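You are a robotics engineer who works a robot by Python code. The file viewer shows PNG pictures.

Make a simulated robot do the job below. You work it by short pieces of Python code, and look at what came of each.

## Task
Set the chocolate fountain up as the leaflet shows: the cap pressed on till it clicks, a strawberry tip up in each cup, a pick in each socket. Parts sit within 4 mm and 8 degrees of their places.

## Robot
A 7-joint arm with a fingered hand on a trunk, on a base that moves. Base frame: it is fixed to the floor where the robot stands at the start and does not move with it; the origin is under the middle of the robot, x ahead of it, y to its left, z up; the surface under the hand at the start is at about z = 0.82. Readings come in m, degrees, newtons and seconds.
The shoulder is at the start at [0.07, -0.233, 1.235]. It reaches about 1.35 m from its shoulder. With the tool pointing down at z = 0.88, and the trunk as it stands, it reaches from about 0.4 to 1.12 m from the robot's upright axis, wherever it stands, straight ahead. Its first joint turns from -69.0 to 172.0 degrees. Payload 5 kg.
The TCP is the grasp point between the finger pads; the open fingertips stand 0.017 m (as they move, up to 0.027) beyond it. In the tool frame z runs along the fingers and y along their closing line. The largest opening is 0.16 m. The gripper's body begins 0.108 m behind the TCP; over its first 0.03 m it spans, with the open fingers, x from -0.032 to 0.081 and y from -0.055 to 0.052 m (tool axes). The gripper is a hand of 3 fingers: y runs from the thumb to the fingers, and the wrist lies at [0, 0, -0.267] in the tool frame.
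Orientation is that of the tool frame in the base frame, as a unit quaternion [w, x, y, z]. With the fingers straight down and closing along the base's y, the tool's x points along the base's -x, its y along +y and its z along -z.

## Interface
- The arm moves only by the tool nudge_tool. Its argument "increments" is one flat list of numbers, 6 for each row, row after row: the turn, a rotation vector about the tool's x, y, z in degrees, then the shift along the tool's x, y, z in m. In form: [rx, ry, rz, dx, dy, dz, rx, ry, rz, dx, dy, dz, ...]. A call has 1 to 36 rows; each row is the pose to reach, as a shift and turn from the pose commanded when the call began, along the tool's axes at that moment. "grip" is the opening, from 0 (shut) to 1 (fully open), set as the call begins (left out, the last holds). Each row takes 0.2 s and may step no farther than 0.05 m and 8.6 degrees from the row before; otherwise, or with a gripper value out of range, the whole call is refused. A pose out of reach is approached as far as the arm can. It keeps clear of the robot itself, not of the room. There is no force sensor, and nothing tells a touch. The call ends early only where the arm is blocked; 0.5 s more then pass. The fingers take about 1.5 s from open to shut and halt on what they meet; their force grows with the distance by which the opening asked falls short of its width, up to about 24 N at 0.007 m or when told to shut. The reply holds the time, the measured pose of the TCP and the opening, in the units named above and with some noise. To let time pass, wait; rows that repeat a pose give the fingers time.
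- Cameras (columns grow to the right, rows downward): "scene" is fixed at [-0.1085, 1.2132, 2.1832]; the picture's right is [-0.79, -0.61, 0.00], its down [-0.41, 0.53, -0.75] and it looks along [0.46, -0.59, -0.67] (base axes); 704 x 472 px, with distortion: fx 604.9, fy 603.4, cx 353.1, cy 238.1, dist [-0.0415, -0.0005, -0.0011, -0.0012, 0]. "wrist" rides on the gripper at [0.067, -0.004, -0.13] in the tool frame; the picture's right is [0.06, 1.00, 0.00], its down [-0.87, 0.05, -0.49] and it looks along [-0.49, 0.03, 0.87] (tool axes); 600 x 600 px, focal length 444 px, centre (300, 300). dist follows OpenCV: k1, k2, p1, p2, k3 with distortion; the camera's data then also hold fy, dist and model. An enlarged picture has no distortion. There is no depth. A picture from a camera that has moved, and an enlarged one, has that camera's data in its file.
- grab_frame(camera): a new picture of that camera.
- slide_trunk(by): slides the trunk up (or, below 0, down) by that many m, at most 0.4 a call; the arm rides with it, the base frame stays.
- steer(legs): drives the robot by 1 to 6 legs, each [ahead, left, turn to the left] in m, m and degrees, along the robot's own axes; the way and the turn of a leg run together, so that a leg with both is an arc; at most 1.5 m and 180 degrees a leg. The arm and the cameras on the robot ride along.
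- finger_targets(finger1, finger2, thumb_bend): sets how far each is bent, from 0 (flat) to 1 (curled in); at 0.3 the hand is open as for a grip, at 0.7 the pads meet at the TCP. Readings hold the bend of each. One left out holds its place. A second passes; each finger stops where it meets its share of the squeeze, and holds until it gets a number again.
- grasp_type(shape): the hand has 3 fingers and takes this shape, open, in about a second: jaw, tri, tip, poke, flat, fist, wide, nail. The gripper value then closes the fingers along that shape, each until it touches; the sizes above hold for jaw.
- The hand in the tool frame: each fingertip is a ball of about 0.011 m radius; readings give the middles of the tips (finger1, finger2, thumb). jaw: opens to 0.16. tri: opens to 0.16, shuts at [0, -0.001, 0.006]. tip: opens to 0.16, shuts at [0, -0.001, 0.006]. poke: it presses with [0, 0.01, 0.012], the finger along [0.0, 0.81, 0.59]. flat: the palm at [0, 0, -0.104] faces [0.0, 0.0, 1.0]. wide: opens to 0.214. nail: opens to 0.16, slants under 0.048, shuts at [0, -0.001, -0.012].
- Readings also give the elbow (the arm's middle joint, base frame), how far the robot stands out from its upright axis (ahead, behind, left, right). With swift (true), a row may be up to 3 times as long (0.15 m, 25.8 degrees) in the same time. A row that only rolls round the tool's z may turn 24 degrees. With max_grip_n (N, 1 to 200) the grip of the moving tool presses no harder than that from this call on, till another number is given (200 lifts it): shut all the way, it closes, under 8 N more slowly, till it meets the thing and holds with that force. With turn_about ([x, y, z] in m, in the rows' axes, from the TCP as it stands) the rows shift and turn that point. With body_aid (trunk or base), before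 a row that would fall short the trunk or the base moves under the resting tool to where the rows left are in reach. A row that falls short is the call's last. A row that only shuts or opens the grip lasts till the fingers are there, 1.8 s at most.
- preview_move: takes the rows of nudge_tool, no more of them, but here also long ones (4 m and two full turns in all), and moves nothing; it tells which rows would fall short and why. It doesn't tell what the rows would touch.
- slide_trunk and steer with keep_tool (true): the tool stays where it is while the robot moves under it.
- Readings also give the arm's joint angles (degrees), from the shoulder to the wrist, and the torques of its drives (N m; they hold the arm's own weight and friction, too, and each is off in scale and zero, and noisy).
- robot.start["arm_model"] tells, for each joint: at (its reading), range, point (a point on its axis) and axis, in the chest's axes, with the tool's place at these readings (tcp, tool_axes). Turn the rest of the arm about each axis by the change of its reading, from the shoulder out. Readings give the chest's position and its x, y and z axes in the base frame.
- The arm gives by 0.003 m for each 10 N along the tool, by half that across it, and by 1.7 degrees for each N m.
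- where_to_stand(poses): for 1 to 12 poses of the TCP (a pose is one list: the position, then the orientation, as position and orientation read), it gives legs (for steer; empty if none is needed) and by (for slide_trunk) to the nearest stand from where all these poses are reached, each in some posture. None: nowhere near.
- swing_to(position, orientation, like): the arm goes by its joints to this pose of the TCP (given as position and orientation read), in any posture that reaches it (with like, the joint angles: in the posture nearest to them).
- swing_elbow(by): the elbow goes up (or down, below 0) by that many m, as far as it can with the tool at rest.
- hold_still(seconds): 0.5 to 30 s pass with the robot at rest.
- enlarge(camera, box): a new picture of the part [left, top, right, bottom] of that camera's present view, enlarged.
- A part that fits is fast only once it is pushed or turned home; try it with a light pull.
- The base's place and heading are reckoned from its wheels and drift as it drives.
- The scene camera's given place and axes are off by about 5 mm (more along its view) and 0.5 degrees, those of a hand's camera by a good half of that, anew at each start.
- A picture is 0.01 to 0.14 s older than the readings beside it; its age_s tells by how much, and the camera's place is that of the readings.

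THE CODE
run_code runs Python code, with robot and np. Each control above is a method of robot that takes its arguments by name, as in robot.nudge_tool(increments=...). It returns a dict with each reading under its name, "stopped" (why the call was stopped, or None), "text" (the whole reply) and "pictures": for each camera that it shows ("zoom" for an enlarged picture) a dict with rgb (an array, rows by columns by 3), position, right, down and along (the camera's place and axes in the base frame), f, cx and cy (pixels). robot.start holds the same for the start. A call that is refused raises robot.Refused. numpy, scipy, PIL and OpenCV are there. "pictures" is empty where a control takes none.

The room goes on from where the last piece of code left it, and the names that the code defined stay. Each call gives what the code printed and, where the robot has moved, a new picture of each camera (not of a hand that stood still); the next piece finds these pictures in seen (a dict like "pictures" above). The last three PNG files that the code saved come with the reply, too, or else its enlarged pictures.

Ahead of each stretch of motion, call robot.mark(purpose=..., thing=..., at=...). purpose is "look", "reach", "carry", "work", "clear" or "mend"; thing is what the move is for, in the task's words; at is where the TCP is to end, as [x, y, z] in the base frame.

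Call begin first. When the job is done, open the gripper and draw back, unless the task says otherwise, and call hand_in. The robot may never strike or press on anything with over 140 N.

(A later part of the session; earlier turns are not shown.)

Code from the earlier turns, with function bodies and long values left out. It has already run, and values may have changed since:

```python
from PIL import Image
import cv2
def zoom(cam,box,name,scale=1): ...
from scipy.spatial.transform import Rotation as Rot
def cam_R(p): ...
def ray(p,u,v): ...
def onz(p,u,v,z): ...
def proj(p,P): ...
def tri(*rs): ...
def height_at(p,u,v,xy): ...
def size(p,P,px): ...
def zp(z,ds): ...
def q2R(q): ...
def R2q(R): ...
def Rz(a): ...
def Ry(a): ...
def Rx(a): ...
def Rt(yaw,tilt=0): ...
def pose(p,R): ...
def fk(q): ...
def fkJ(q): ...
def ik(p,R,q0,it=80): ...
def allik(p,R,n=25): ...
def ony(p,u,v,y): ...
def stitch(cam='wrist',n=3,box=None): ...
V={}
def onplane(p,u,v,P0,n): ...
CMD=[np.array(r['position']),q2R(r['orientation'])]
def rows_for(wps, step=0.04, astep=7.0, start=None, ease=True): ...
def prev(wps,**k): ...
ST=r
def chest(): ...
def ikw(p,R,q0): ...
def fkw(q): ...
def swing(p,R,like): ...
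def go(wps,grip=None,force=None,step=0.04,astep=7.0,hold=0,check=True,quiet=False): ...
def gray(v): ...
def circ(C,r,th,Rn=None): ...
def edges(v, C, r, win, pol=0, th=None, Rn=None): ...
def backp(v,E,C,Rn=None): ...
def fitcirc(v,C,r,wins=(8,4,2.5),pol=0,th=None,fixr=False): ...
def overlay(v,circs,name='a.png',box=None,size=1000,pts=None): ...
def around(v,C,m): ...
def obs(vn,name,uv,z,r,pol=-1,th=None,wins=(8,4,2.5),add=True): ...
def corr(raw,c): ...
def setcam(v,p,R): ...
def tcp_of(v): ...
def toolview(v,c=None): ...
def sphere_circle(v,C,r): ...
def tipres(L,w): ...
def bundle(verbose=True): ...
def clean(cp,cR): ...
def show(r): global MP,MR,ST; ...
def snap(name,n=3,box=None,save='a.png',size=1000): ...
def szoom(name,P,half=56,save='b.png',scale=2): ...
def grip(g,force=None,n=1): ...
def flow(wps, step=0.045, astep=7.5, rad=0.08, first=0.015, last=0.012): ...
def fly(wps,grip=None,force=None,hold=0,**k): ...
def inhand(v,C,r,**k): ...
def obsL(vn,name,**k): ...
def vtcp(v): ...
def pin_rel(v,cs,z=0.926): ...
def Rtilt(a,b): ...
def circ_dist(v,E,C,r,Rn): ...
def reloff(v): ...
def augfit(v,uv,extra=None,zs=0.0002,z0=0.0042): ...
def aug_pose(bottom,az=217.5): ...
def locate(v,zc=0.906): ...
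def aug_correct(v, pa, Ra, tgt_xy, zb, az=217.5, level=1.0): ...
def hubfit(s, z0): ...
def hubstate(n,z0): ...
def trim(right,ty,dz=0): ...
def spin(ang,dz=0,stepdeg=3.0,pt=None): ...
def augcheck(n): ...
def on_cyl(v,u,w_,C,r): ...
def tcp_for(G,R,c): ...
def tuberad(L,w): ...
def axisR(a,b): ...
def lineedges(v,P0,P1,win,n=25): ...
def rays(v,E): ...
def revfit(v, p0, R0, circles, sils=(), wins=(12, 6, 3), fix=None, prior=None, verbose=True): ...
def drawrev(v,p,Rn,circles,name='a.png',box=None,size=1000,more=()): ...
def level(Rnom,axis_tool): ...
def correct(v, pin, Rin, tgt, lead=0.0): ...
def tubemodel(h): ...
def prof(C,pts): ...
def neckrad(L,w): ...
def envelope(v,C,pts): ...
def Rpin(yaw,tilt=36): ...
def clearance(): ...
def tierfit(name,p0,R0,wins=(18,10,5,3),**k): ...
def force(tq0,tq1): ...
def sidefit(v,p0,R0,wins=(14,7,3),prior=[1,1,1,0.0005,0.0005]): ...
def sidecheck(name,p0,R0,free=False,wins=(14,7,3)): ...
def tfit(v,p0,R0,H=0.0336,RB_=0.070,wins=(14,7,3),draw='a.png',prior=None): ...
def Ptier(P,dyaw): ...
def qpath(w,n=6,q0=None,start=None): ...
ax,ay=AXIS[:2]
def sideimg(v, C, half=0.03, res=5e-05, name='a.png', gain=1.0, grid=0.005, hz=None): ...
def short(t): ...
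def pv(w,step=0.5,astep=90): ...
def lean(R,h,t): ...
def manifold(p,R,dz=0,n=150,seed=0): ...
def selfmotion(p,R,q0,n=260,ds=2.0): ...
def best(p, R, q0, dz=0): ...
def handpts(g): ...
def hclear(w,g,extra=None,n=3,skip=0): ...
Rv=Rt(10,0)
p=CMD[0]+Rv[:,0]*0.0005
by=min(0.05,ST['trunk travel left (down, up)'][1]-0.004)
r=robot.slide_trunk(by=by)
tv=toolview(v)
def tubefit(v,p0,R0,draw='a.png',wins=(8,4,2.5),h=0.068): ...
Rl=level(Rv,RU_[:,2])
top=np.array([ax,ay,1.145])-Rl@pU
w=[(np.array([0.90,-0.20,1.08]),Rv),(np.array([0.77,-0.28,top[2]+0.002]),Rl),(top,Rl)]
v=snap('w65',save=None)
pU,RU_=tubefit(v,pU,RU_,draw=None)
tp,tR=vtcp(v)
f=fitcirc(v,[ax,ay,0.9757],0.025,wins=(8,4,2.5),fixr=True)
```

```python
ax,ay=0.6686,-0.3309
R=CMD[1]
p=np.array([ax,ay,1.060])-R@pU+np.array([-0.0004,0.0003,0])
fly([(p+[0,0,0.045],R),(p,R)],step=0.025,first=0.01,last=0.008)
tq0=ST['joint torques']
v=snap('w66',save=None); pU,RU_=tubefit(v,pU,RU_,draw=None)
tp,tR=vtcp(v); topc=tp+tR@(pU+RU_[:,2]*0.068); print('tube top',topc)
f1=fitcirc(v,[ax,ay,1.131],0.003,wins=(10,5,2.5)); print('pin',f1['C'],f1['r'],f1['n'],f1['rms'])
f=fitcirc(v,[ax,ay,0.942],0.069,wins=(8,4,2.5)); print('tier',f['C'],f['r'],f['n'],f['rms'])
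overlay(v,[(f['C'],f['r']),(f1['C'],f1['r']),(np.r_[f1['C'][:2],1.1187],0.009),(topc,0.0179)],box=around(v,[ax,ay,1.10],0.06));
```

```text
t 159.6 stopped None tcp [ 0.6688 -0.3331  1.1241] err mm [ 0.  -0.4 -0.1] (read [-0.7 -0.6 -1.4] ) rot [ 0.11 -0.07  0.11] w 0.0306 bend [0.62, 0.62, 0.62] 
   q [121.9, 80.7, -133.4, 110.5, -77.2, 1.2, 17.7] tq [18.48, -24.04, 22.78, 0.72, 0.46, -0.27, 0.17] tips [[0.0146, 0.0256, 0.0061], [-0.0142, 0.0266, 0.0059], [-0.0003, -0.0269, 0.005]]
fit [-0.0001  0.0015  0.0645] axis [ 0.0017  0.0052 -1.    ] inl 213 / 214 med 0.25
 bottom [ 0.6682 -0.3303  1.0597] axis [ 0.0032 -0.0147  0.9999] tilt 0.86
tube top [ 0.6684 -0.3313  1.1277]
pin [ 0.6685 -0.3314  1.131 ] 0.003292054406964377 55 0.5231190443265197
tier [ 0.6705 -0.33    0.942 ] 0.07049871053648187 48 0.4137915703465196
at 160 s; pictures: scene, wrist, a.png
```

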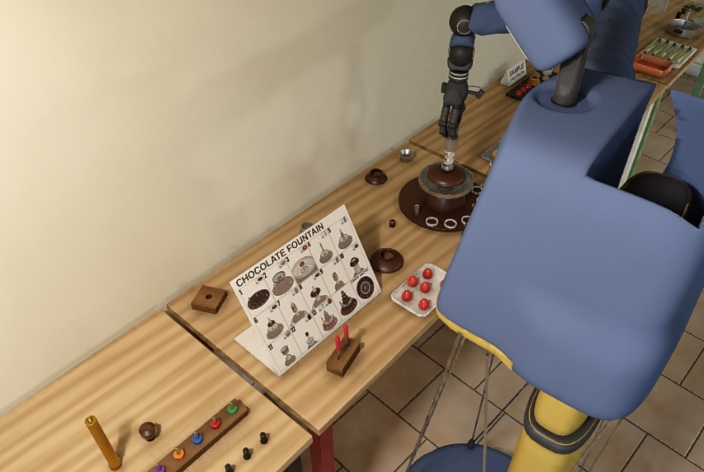

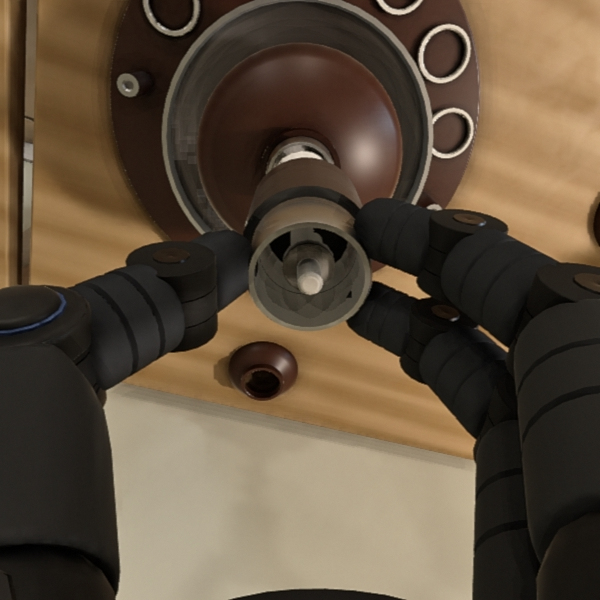

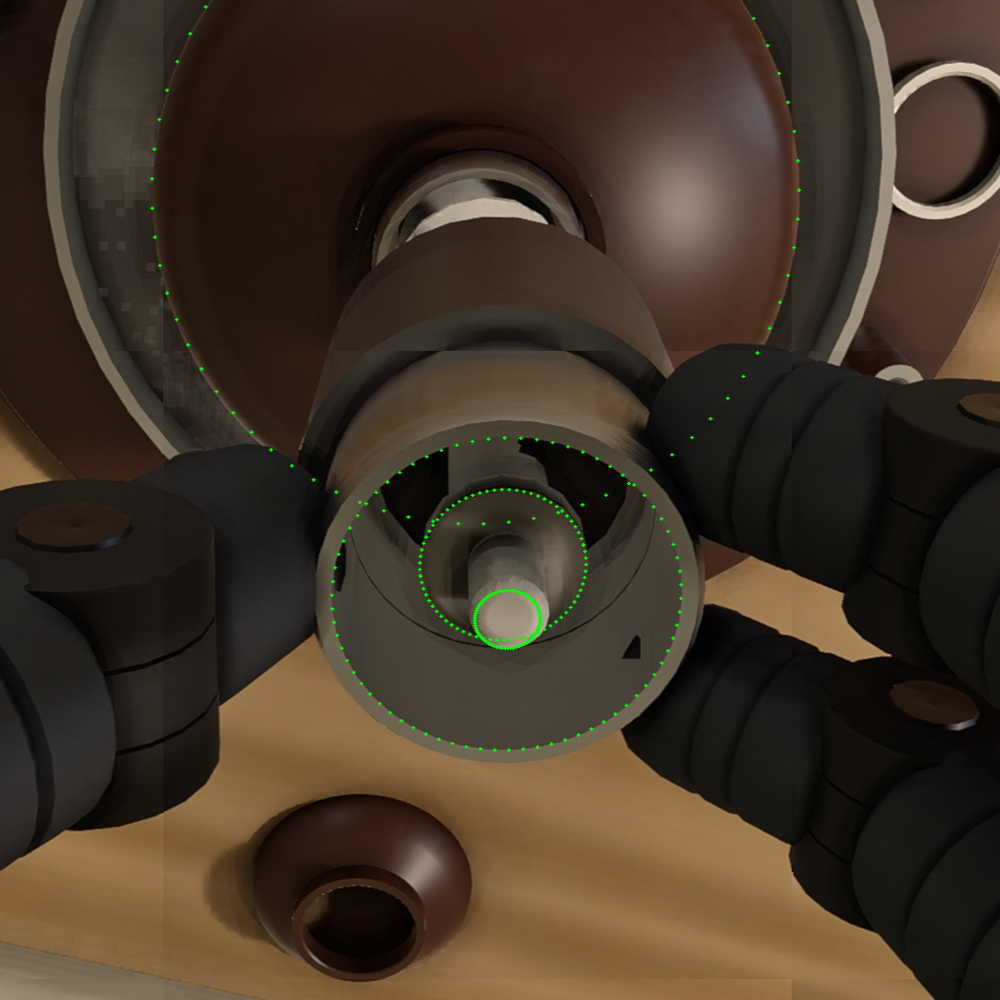

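```python
th=np.radians(np.arange(190-60,190+60,3.))
f=fitcirc(v,[ax,ay,0.989],0.0197,wins=(5,2.5),th=th,fixr=True); print('spigot',f['C'],f['n'],f['rms'])
f2=fitcirc(v,[ax,ay,0.989],0.0179,wins=(5,2.5),th=th,fixr=True); print('spigot in',f2['C'],f2['n'],f2['rms'])
tgt=np.array([0.6687,-0.3310,0.996])
pc,Rc_=correct(v,pU,RU_,tgt); print(pc,np.degrees(Rot.from_matrix(Rc_@CMD[1].T).as_rotvec()))
go([(pc+[0,0,0.059],Rc_),(pc+[0,0,0.040],Rc_,0.005),(pc+[0,0,0.006],Rc_,0.012),(pc,Rc_)])
v=snap('w67',save=None); pU,RU_=tubefit(v,pU,RU_,draw=None); print(force(tq0,ST['joint torques']))
tp,tR=vtcp(v); topc=tp+tR@(pU+RU_[:,2]*0.068); print('tube top',topc)
f=fitcirc(v,[ax,ay,0.942],0.0705,wins=(8,4,2.5)); print('tier',f['C'],f['r'],f['n'],f['rms'])
overlay(v,[(f['C'],f['r']),(np.r_[ax,ay,0.9757],0.025),(topc,0.0179),(tp+tR@pU,0.0245)],box=around(v,[ax,ay,1.02],0.08));
```

```text
spigot [ 0.6695 -0.3305  0.989 ] 40 0.3556421453942559
spigot in [ 0.6695 -0.3306  0.989 ] 38 0.2388795995563548
[ 0.6691 -0.3324  1.0605] [-0.8403 -0.182   0.    ]
t 161.8 stopped None tcp [ 0.6708 -0.3331  1.0609] err mm [ 1.8 -0.7  0.3] (read [ 0.6  1.  -0.4] ) rot [0.04 0.09 0.08] w 0.0303 bend [0.62, 0.62, 0.62] 
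   q [109.7, 79.6, -128.0, 108.7, -71.5, -2.6, 17.3] tq [18.98, -14.97, 22.01, 1.02, 0.46, -0.26, 0.15] tips [[0.0146, 0.0256, 0.0061], [-0.0142, 0.0266, 0.0059], [-0.0003, -0.0269, 0.005]]
fit [0.     0.0016 0.0648] axis [-0.0011  0.0023 -1.    ] inl 165 / 169 med 0.32
 bottom [ 0.6702 -0.3313  0.9961] axis [ 0.006  -0.0011  1.    ] tilt 0.35
[10.0253  6.1373 -9.4789]
tube top [ 0.6706 -0.3313  1.0641]
tier [ 0.671 -0.331  0.942] 0.07089223199629209 46 0.47535274701979086
at 162 s; pictures: scene, wrist, a.png
```

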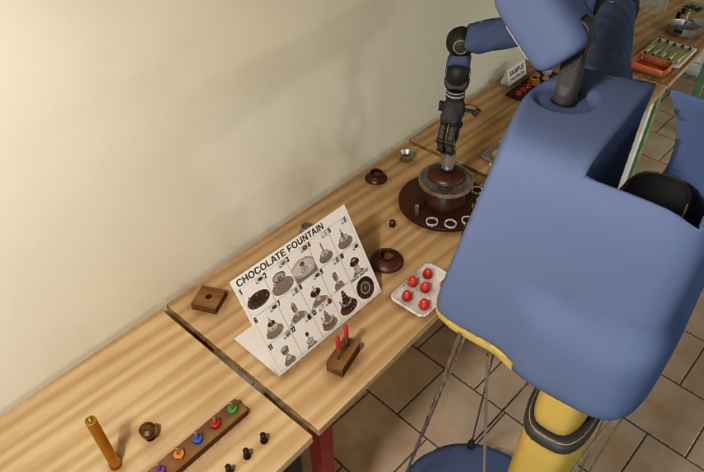

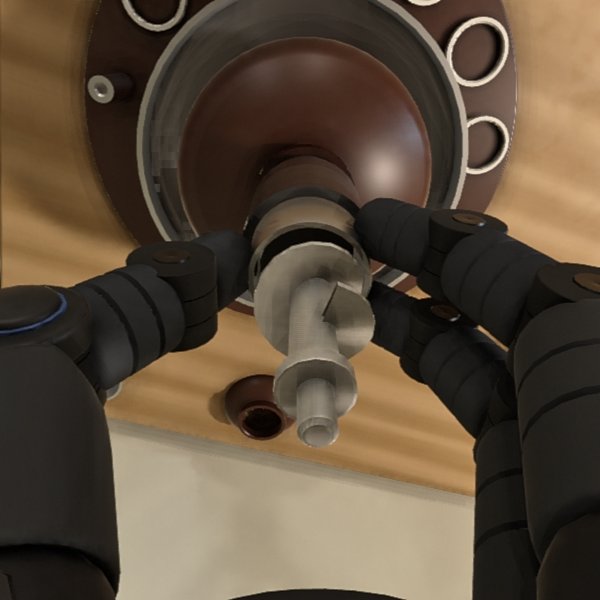

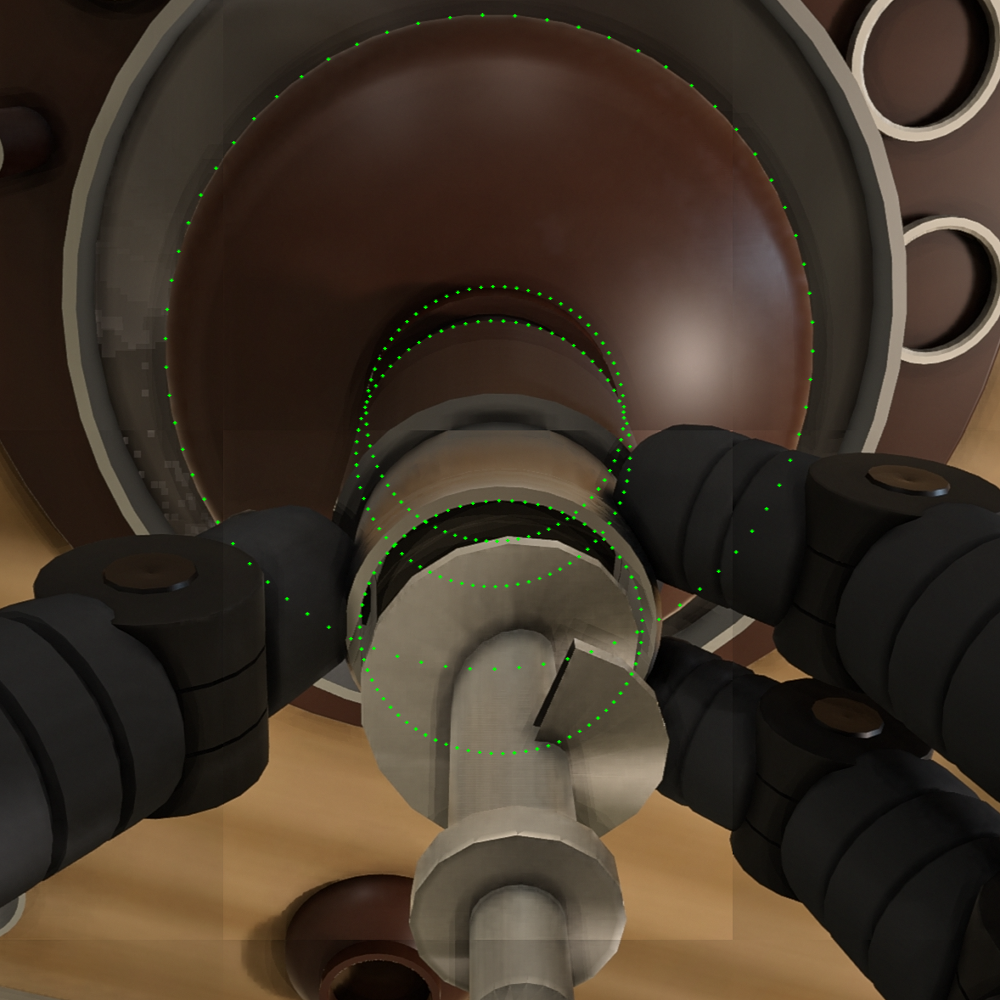

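```python
p=CMD[0].copy(); R=CMD[1]; p[0]-=0.0002
go([(p+[0,0,-0.004],R),(p+[0,0,-0.010],R,0.002),(p+[0,0,-0.018],R,0.004),(p+[0,0,-0.0203],R,0.0012)])
v=snap('w68',save=None); pU,RU_=tubefit(v,pU,RU_,draw=None)
tp,tR=vtcp(v); topc=tp+tR@(pU+RU_[:,2]*0.068); print('tube top',topc,'in hand',pU)
overlay(v,[(topc,0.0179),(tp+tR@pU,0.0245)],box=around(v,[ax,ay,1.02],0.08));
s=szoom('s68',[ax,ay,1.0],half=40)
```

```text
t 163.7 stopped None tcp [ 0.6689 -0.3315  1.0407] err mm [0.  0.9 0.4] (read [-0.4 -0.5 -0.4] ) rot [0.06 0.09 0.09] w 0.0303 bend [0.62, 0.62, 0.62] 
   q [105.5, 79.4, -125.6, 108.0, -70.0, -3.5, 16.8] tq [17.85, -11.8, 20.36, 0.82, 0.6, -0.3, 0.15] tips [[0.0146, 0.0256, 0.0061], [-0.0142, 0.0266, 0.0059], [-0.0003, -0.0269, 0.005]]
fit [-0.0002  0.0016  0.0641] axis [ 0.0054  0.0027 -1.    ] inl 167 / 171 med 0.29
 bottom [ 0.6685 -0.3296  0.9766] axis [-0.0005 -0.0022  1.    ] tilt 0.13
tube top [ 0.6685 -0.3298  1.0446] in hand [-0.0002  0.0016  0.0641]
at 164 s; pictures: scene, wrist, a.png, b.png
```

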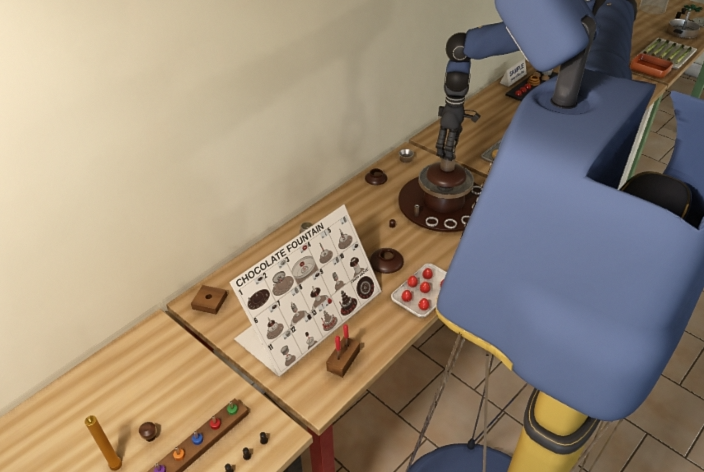

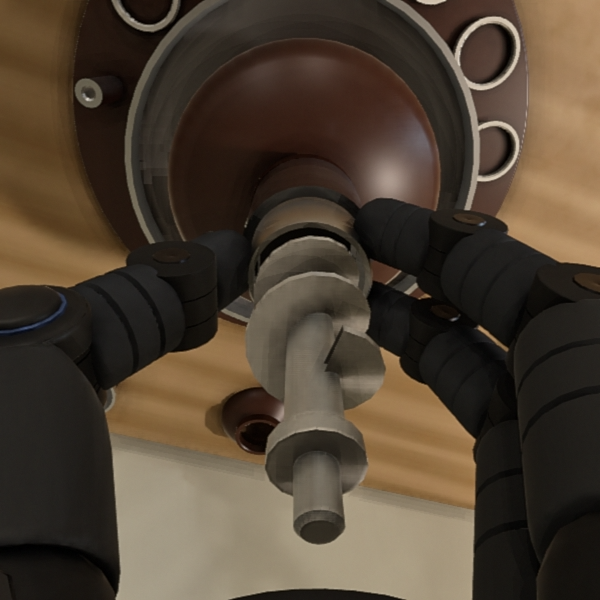

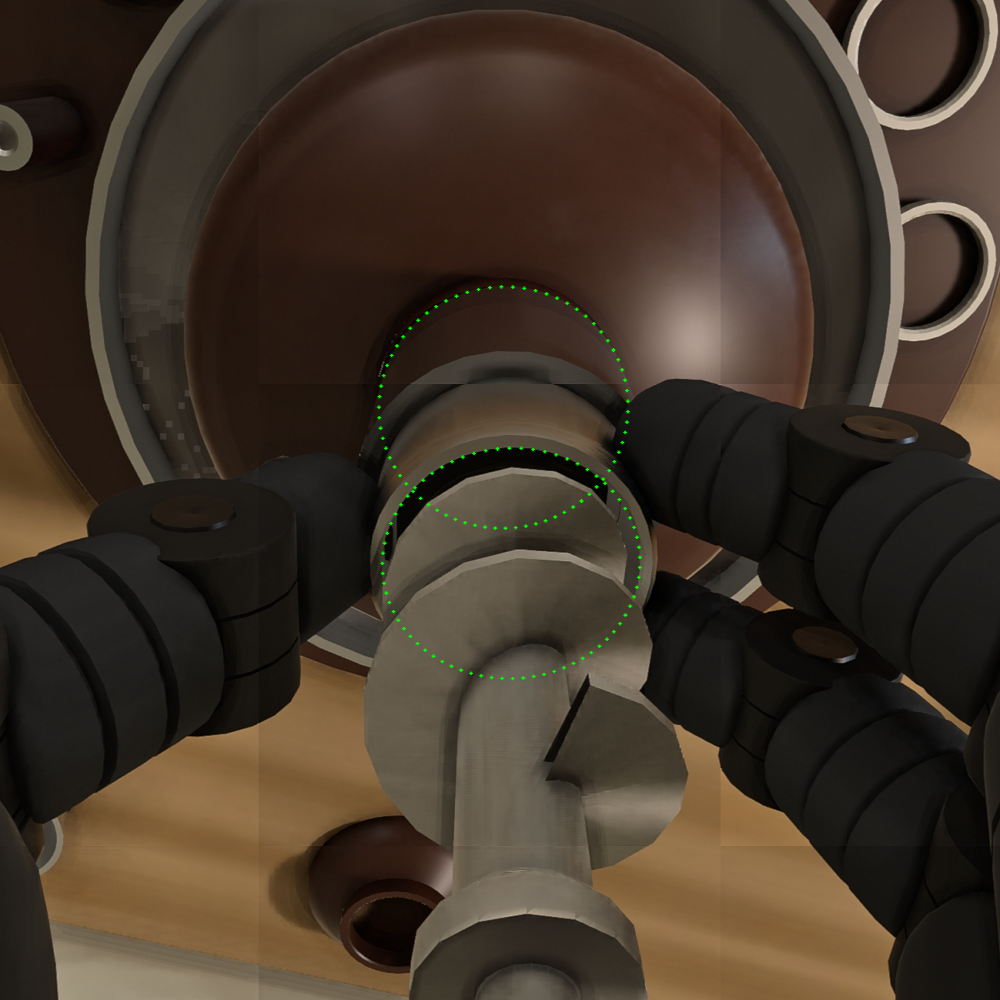

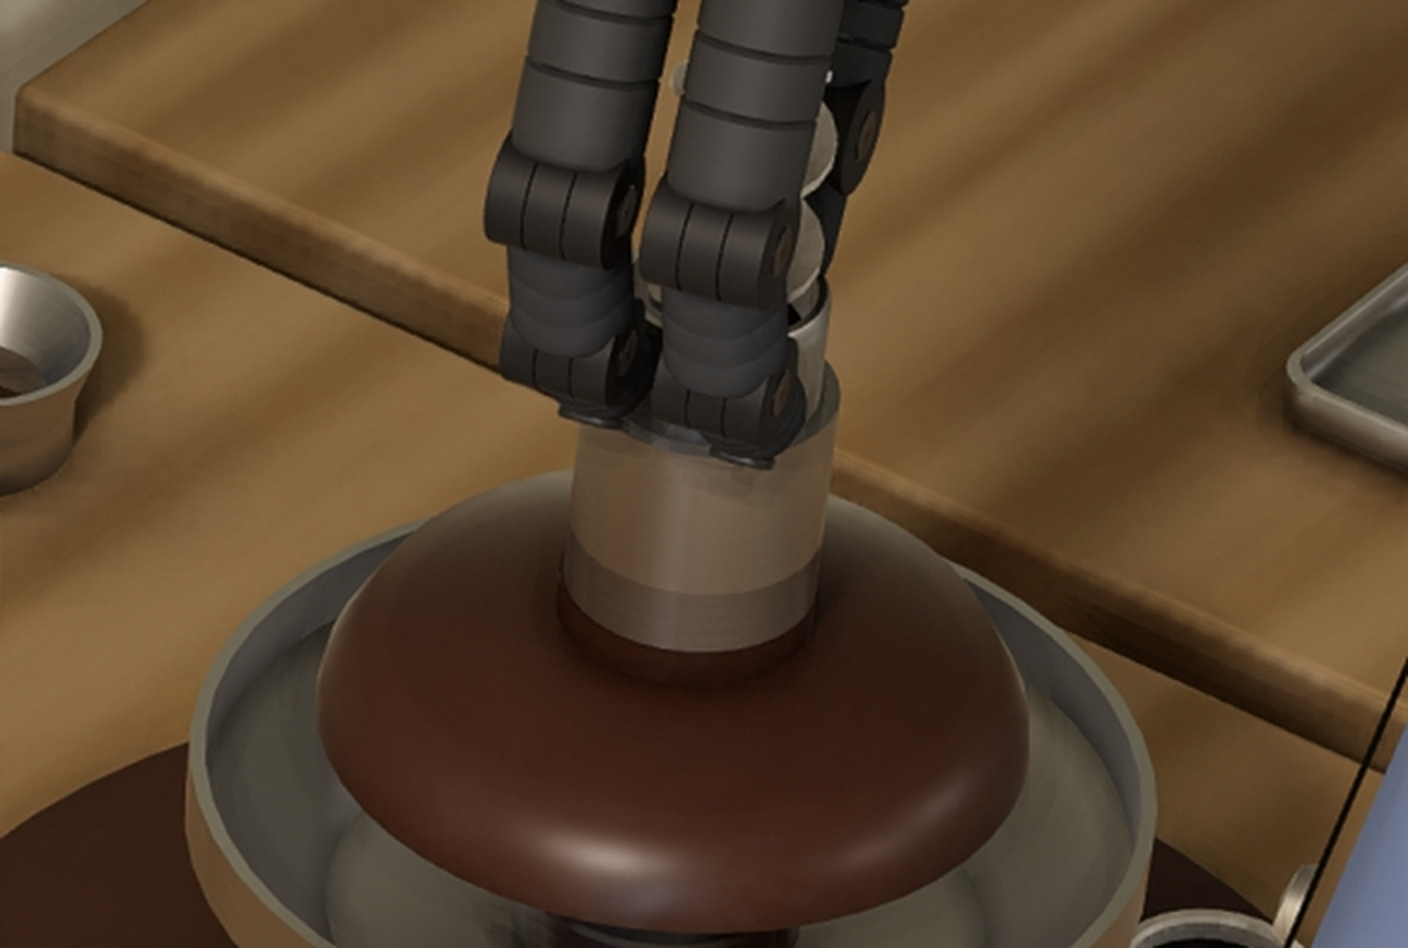

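```python
TOWER=[(0.17,0.845),(0.10,0.926),(0.075,0.955),(0.062,0.965),(0.025,1.021),(0.0205,1.044),(0.0165,1.10),(0.009,1.131)]
MID=np.array([0.6585,0.0387,0.851]); Rv=Rt(10,0)
pM=np.r_[MID[:2],0.870]-Rv[:,1]*0.001
hd=np.array([np.cos(np.radians(10)),np.sin(np.radians(10)),0])
w=[(CMD[0]-hd*0.068+[0,0,0.035],Rv),(np.array([0.595,-0.20,1.07]),Rv),(pM+[0,-0.012,0.09],Rv),(pM,Rv)]
f=flow(w,rad=0.05); print(len(f),hclear(f,0.42))
robot.mark(purpose='clear',thing='plain tube',at=list(map(float,w[0][0])))
go([(CMD[0],CMD[1])],grip=0.42,hold=2)
robot.mark(purpose='reach',thing='middle tier',at=[float(pM[0]),float(pM[1]),0.8575])
fly(w,rad=0.05,first=0.012,last=0.008)
v=snap('w69',save=None); tq0=ST['joint torques']
f=fitcirc(v,MID,0.025,wins=(12,6,2.5)); print(f['C'],f['r'],f['n'],f['rms'])
overlay(v,[(f['C'],f['r']),(f['C'],0.0212),(np.r_[f['C'][:2],0.82],0.056)],box=around(v,f['C'],0.075));
tp,tR=vtcp(v); print('in tool',tR.T@(f['C']-tp))
```

```text
15 [ 12.  13.  32.  30.  32.  53.  82. 103. 117. 135. 151. 155. 146. 139. 137.]
t 165.5 stopped None tcp [ 0.6681 -0.332   1.0387] err mm [-0.7  0.4 -1.5] (read [ 1.7  0.8 -0. ] ) rot [0.08 0.19 0.09] w 0.0658 bend [0.53, 0.53, 0.53] 
   q [105.4, 79.4, -125.6, 108.0, -69.9, -3.5, 16.8] tq [19.22, -11.48, 21.6, 1.55, 0.34, -0.24, 0.18] tips [[0.0152, 0.0434, 0.0059], [-0.0149, 0.0431, 0.0059], [-0.0001, -0.0451, 0.0051]]
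t 169.1 stopped None tcp [0.6592 0.0386 0.8693] err mm [ 0.5  0.8 -0.7] (read [-1.   0.5 -0.3] ) rot [0.01 0.07 0.06] w 0.0659 bend [0.53, 0.53, 0.53] 
   q [81.6, 44.7, -122.9, 114.9, -56.2, -21.0, 55.4] tq [34.29, 4.84, 17.64, 6.17, 0.49, -0.31, 0.15] tips [[0.0152, 0.0434, 0.0059], [-0.0149, 0.0431, 0.0059], [-0.0001, -0.0451, 0.0051]]
[0.6592 0.0381 0.851 ] 0.02490912084795452 76 0.38770443968820983
in tool [ 0.     -0.0004  0.0183]
at 169 s; pictures: scene, wrist, a.png
```

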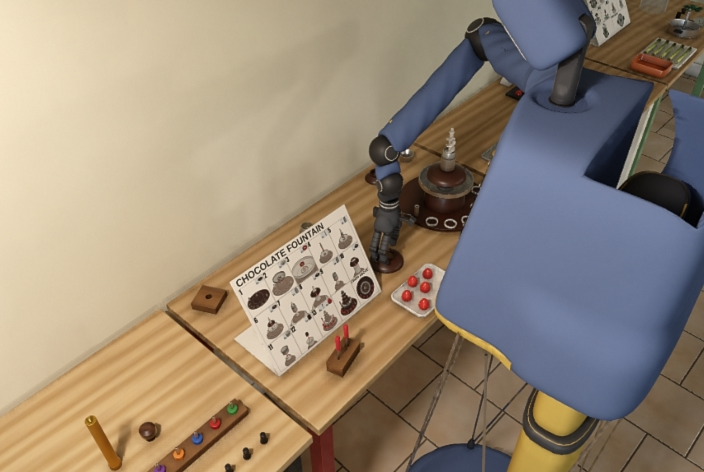

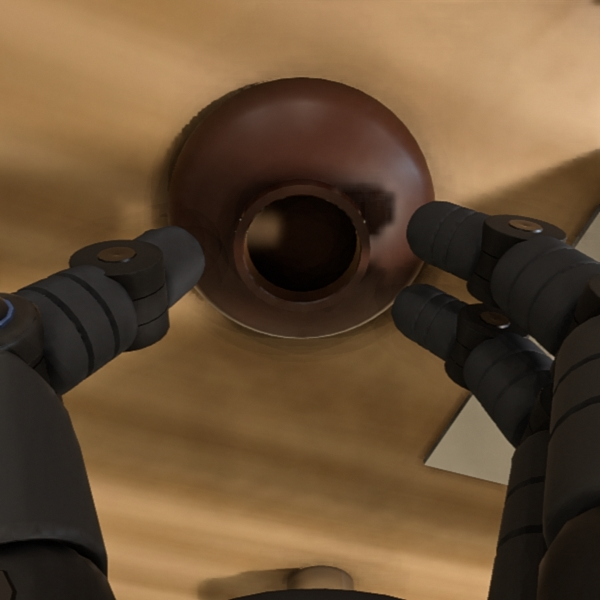

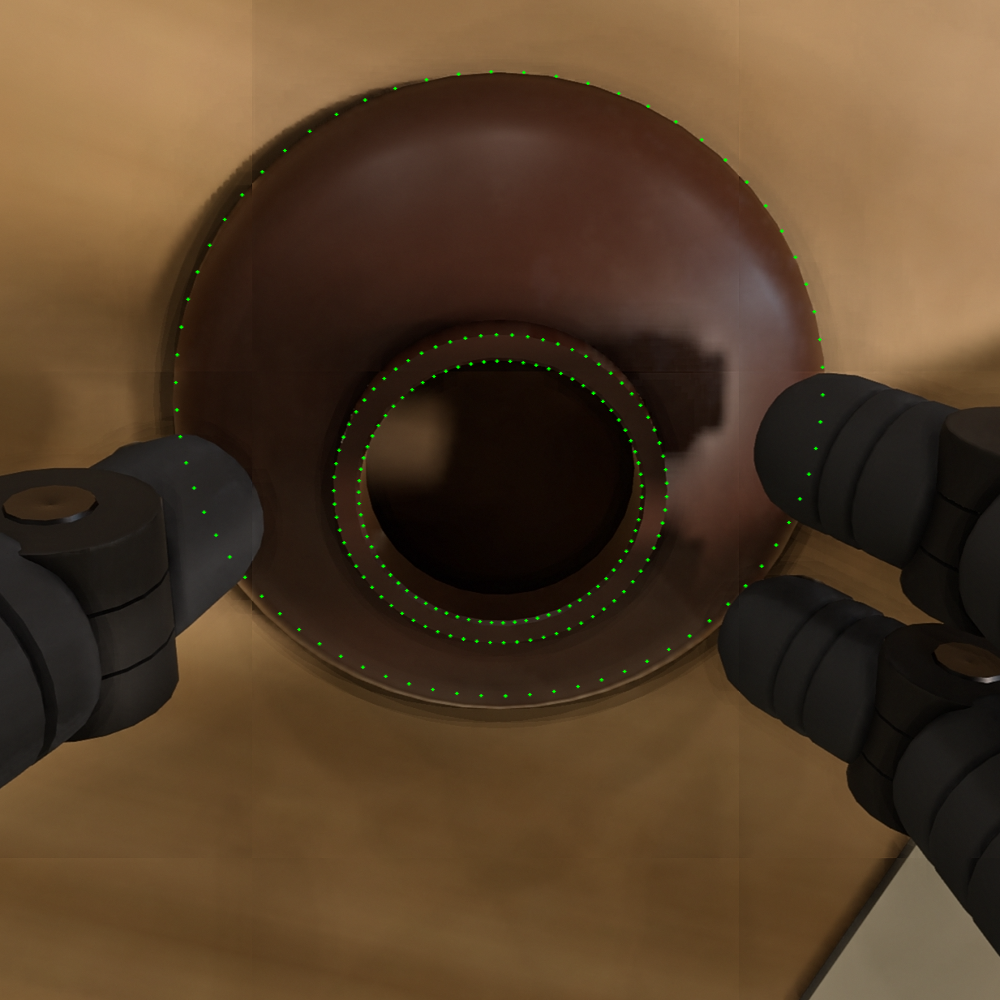

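```python
p=CMD[0]-Rv[:,1]*0.0013+[0,0,-0.0124]
go([(p+[0,0,0.003],Rv,0.005),(p,Rv,0.002)])
print('force',force(tq0,ST['joint torques'])); tq1=ST['joint torques']
go([(p,Rv)],grip=0,force=12,hold=5)
print('force',force(tq1,ST['joint torques']))
v=snap('w70',save=None); tv=toolview(v)
def tierv(v,p0,R0,H,RB_,draw='a.png',wins=(8,4,2.5)):
    tv=toolview(v); tp,tR=vtcp(v)
    cs=[(0,0.025,(-60,60),0),(0,0.025,(130,230),0),(0,0.0214,(-60,60),0),(-H,RB_,(-70,70),0)]
    p,Rn=revfit(tv,p0,R0,cs,[],wins=wins)
    a=tR@Rn[:,2]; print(' neck',tp+tR@p,'axis',a,'tilt',np.degrees(np.arccos(a[2])).round(2))
    if draw: drawrev(tv,p,Rn,[c[:2] for c in cs],draw,box=around(tv,p,RB_*1.4))
    return p,Rn
pT,RT=tierv(v,np.array([0,0.001,0.0065]),np.diag([1.,-1,-1]),0.031,0.056)
```

```text
t 170.1 stopped None tcp [0.6599 0.038  0.8572] err mm [ 1.   1.6 -0.4] (read [ 0.3 -0.   0. ] ) rot [0.14 0.12 0.03] w 0.0659 bend [0.53, 0.53, 0.53] 
   q [80.5, 44.5, -122.9, 113.7, -55.3, -21.4, 54.4] tq [34.49, 4.72, 17.73, 6.23, 0.31, -0.29, 0.2] tips [[0.0152, 0.0434, 0.0059], [-0.0149, 0.0431, 0.0059], [-0.0001, -0.0451, 0.0051]]
force [ 0.0569  0.0032 -0.4372]
t 172.4 stopped None tcp [0.6591 0.0393 0.8592] err mm [0.2 2.9 1.6] (read [0.2 2.8 2. ] ) rot [0.59 0.08 0.02] w 0.0398 bend [0.63, 0.64, 0.56] 
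   q [80.7, 44.9, -122.7, 113.9, -55.0, -21.0, 54.0] tq [30.3, 6.65, 13.68, 3.94, -0.45, -0.59, 0.22] tips [[0.0151, 0.0241, 0.0067], [-0.0148, 0.0223, 0.0075], [0.0001, -0.0426, 0.0058]]
force [0.1284 3.043  8.3667]
fit [-0.0008 -0.0005  0.0122] axis [-0.0772  0.2771 -0.9577] inl 40 / 45 med 0.79
 neck [0.66   0.0391 0.847 ] axis [0.0291 0.2763 0.9606] tilt 16.13
at 172 s; pictures: scene, wrist, a.png
```

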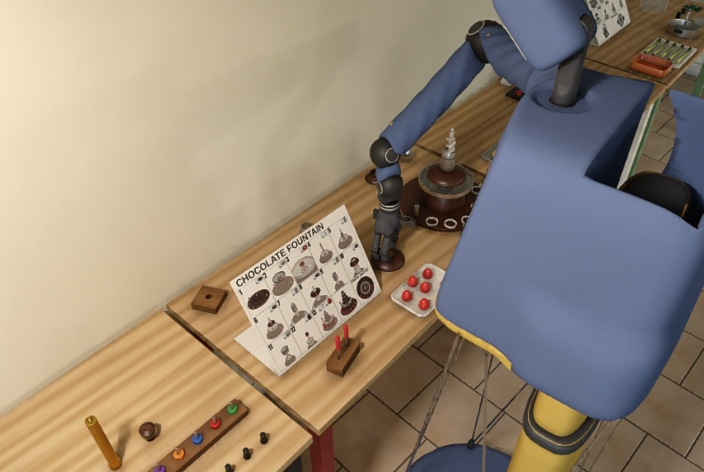

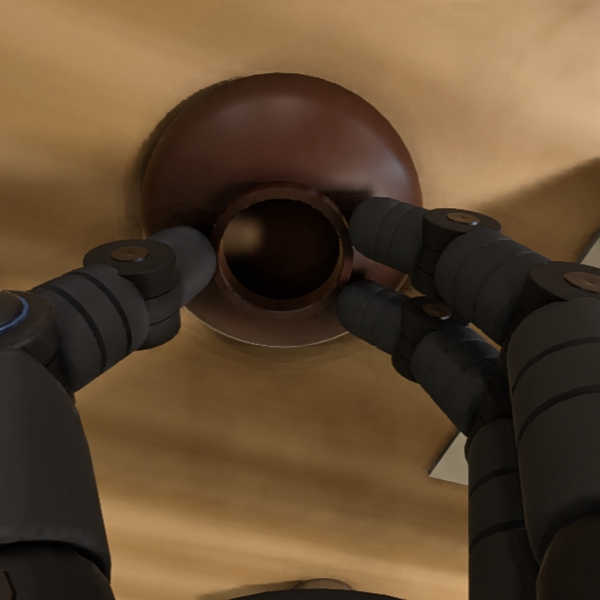

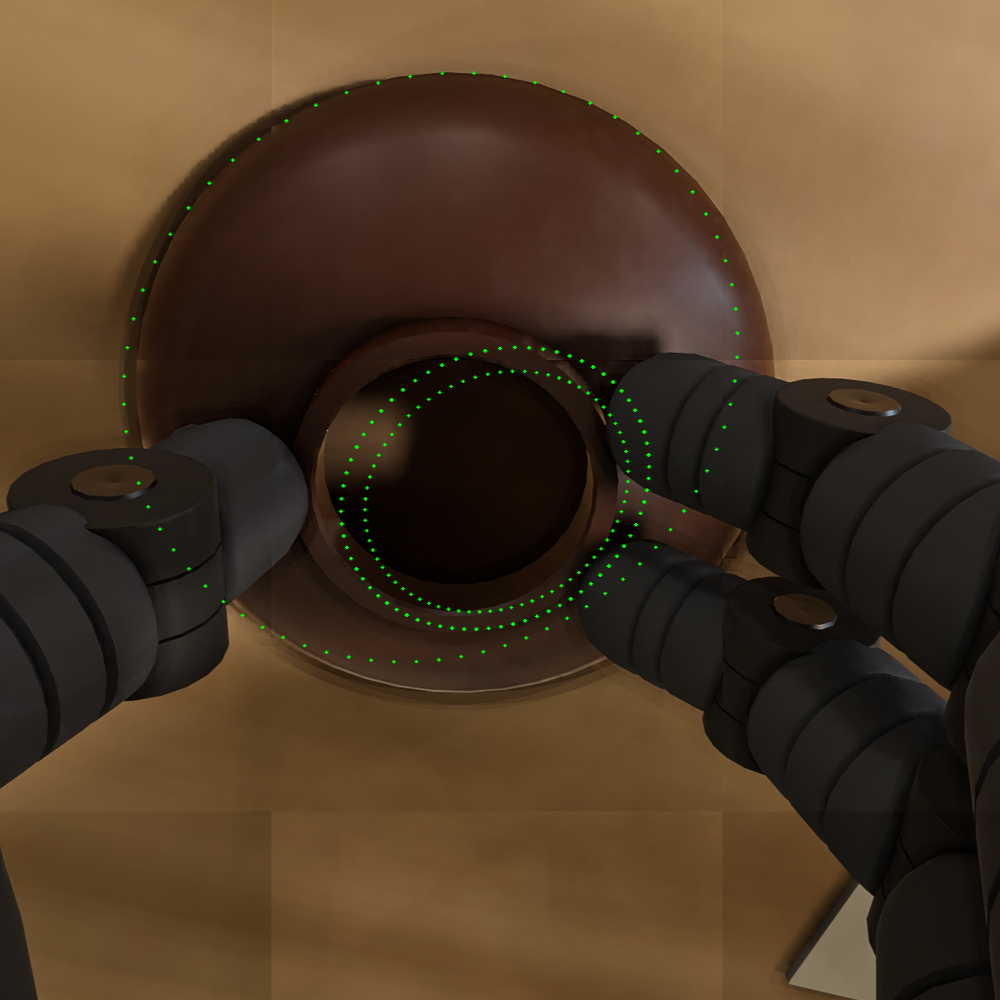

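```python
pT,RT=tierv(v,np.array([0,-0.0075,0.008]),np.diag([1.,-1,-1]),0.031,0.056,draw='b.png'); print(pT)
robot.mark(purpose='carry',thing='middle tier',at=[float(ax),float(ay),1.039])
p=CMD[0].copy()
go([(p+[0,0,0.001],Rv),(p+[0,0,0.002],Rv),(p+[0,0,0.0025],Rv),(p+[0,0,0.003],Rv),(p+[0,0,0.004],Rv),(p+[0,0,0.006],Rv),(p+[0,0,0.010],Rv)])
v=snap('w71',save=None)
tips=np.array(ST['fingertips']); yc=tips[2,1]+0.0335
pT,RT=tierv(v,np.array([0,yc,0.008]),np.diag([1.,-1,-1]),0.031,0.056); print(pT)
```

```text
fit [ 0.0017 -0.0078  0.0068] axis [ 0.0111  0.0156 -0.9998] inl 98 / 105 med 0.45
 neck [0.6587 0.0314 0.8523] axis [-0.0124  0.0031  0.9999] tilt 0.73
[ 0.0017 -0.0078  0.0068]
t 174.3 stopped None tcp [0.6586 0.0379 0.8677] err mm [-0.3  1.4  0.1] (read [0.6 0.5 0.1] ) rot [ 0.1   0.02 -0.16] w 0.0306 bend [0.68, 0.7, 0.57] 
   q [81.2, 44.9, -122.5, 114.6, -56.1, -21.1, 54.9] tq [34.17, 4.38, 17.75, 5.92, 0.33, -0.18, 0.13] tips [[0.0155, 0.0148, 0.0052], [-0.0152, 0.0105, 0.0044], [0.0001, -0.0359, 0.0039]]
fit [-0.     -0.0018  0.0073] axis [ 0.04   -0.1772 -0.9834] inl 6 / 6 med 0.11
 neck [0.659  0.0362 0.8604] axis [-0.0087 -0.1829  0.9831] tilt 10.55
[-0.     -0.0018  0.0073]
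at 175 s; pictures: scene, wrist, b.png, a.png
```

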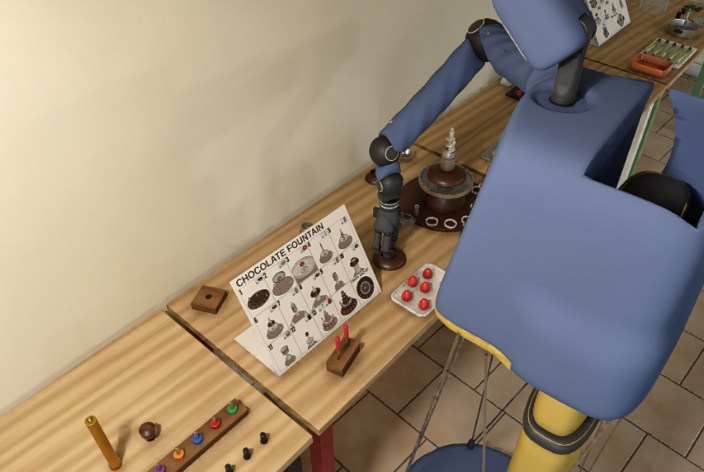

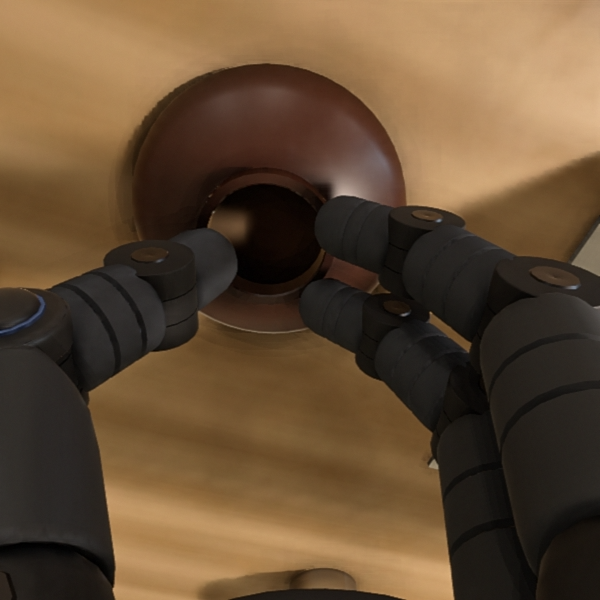

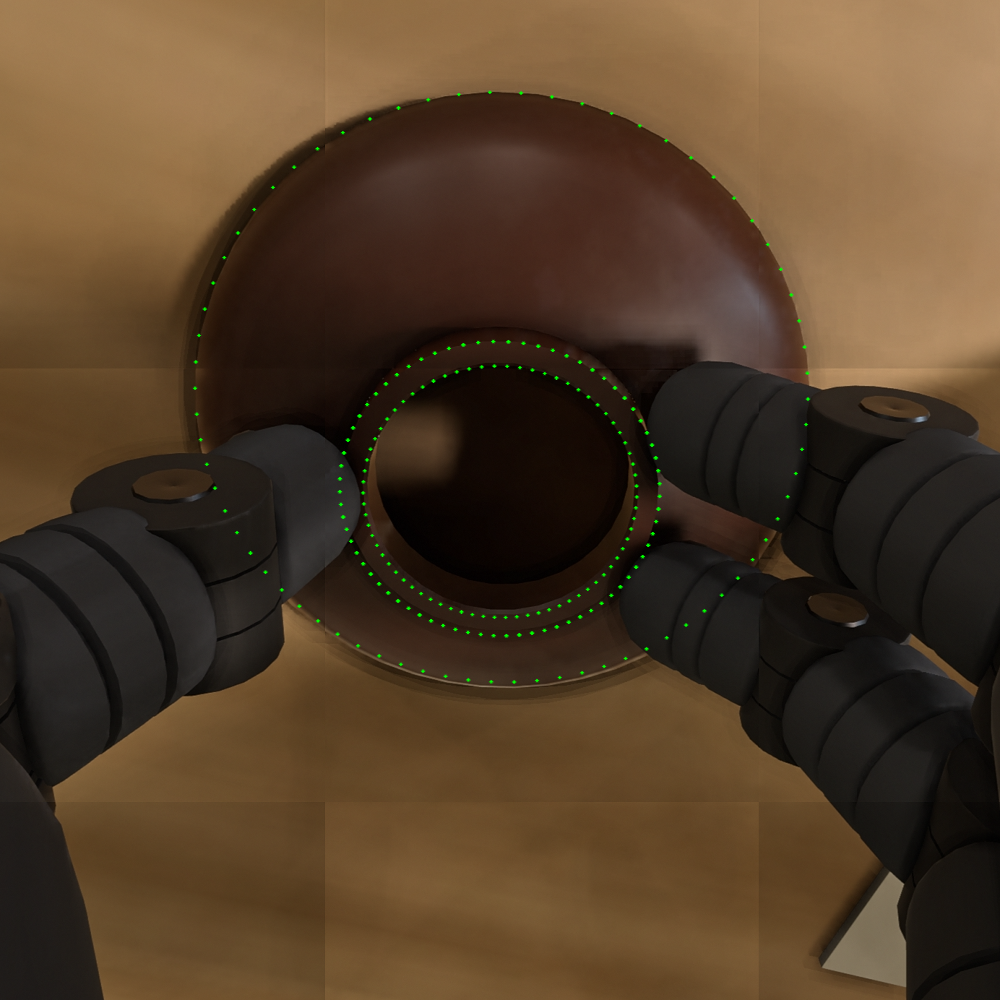

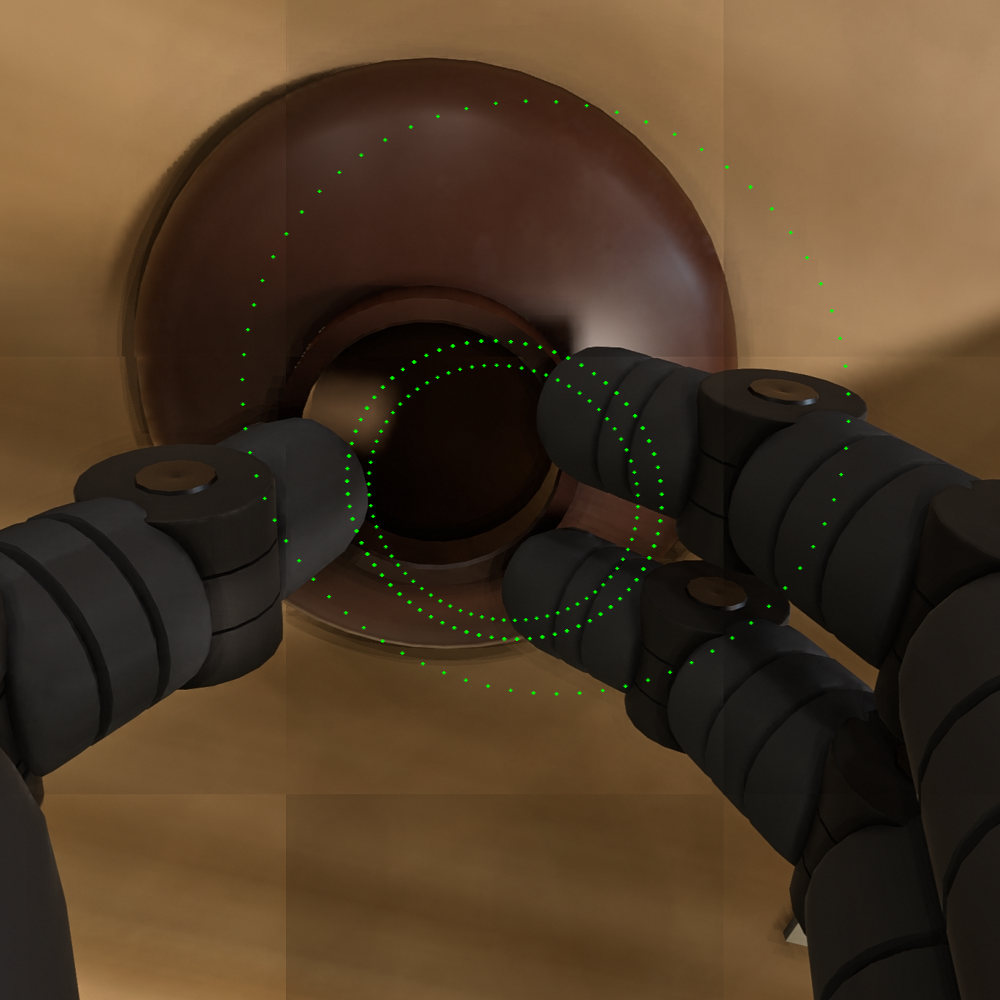

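```python
v=V['w71']
f=fitcirc(v,[0.658,0.0245,0.82],0.056,wins=(25,12,5,2.5),th=np.radians(np.arange(100,280,3.)),fixr=True); print(f['C'],f['r'],f['n'],f['rms'])
f2=fitcirc(v,np.r_[f['C'][:2],0.851],0.025,wins=(8,4,2.5),fixr=True); print(f2['C'],f2['r'],f2['n'],f2['rms'])
overlay(v,[(f['C'],0.056),(f2['C'],0.025)],'a.png',box=around(v,f2['C'],0.08),size=700)
def topview(v,x0,x1,y0,y1,z,res=0.0004,name='b.png',gain=1.0,grid=0.02):
    xs=np.arange(x1,x0,-res); ys=np.arange(y1,y0,-res); Y,X=np.meshgrid(ys,xs)
    px=proj(v,np.c_[X.ravel(),Y.ravel(),np.full(X.size,z)])-0.5
    im=cv2.remap(v['rgb'],px[:,0].reshape(X.shape).astype(np.float32),px[:,1].reshape(X.shape).astype(np.float32),cv2.INTER_CUBIC)
    im=np.clip(im*gain,0,255).astype(np.uint8).copy()
    for x in np.arange(np.ceil(x0/grid),x1/grid)*grid:
        r=int(round((x1-x)/res)); im[min(r,im.shape[0]-1),::5]=(0,255,0); cv2.putText(im,'%.3f'%x,(2,r-2),0,0.4,(0,255,0),1)
    for y in np.arange(np.ceil(y0/grid),y1/grid)*grid:
        c=int(round((y1-y)/res)); im[::5,min(c,im.shape[1]-1)]=(0,255,0); cv2.putText(im,'%.3f'%y,(c+2,12),0,0.35,(0,255,0),1)
    if name: Image.fromarray(im).save(name)
    return im
s=szoom('s71',[0.56,-0.02,0.83],half=90,save=None)
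topview(s,0.36,0.80,-0.28,0.22,0.835,res=0.0004);
```

```text
[0.6576 0.0241 0.82  ] 0.056 35 0.38828474897224063
[0.6577 0.0241 0.851 ] 0.025 36 0.3779821437504826
at 175 s; pictures: a.png, b.png
```

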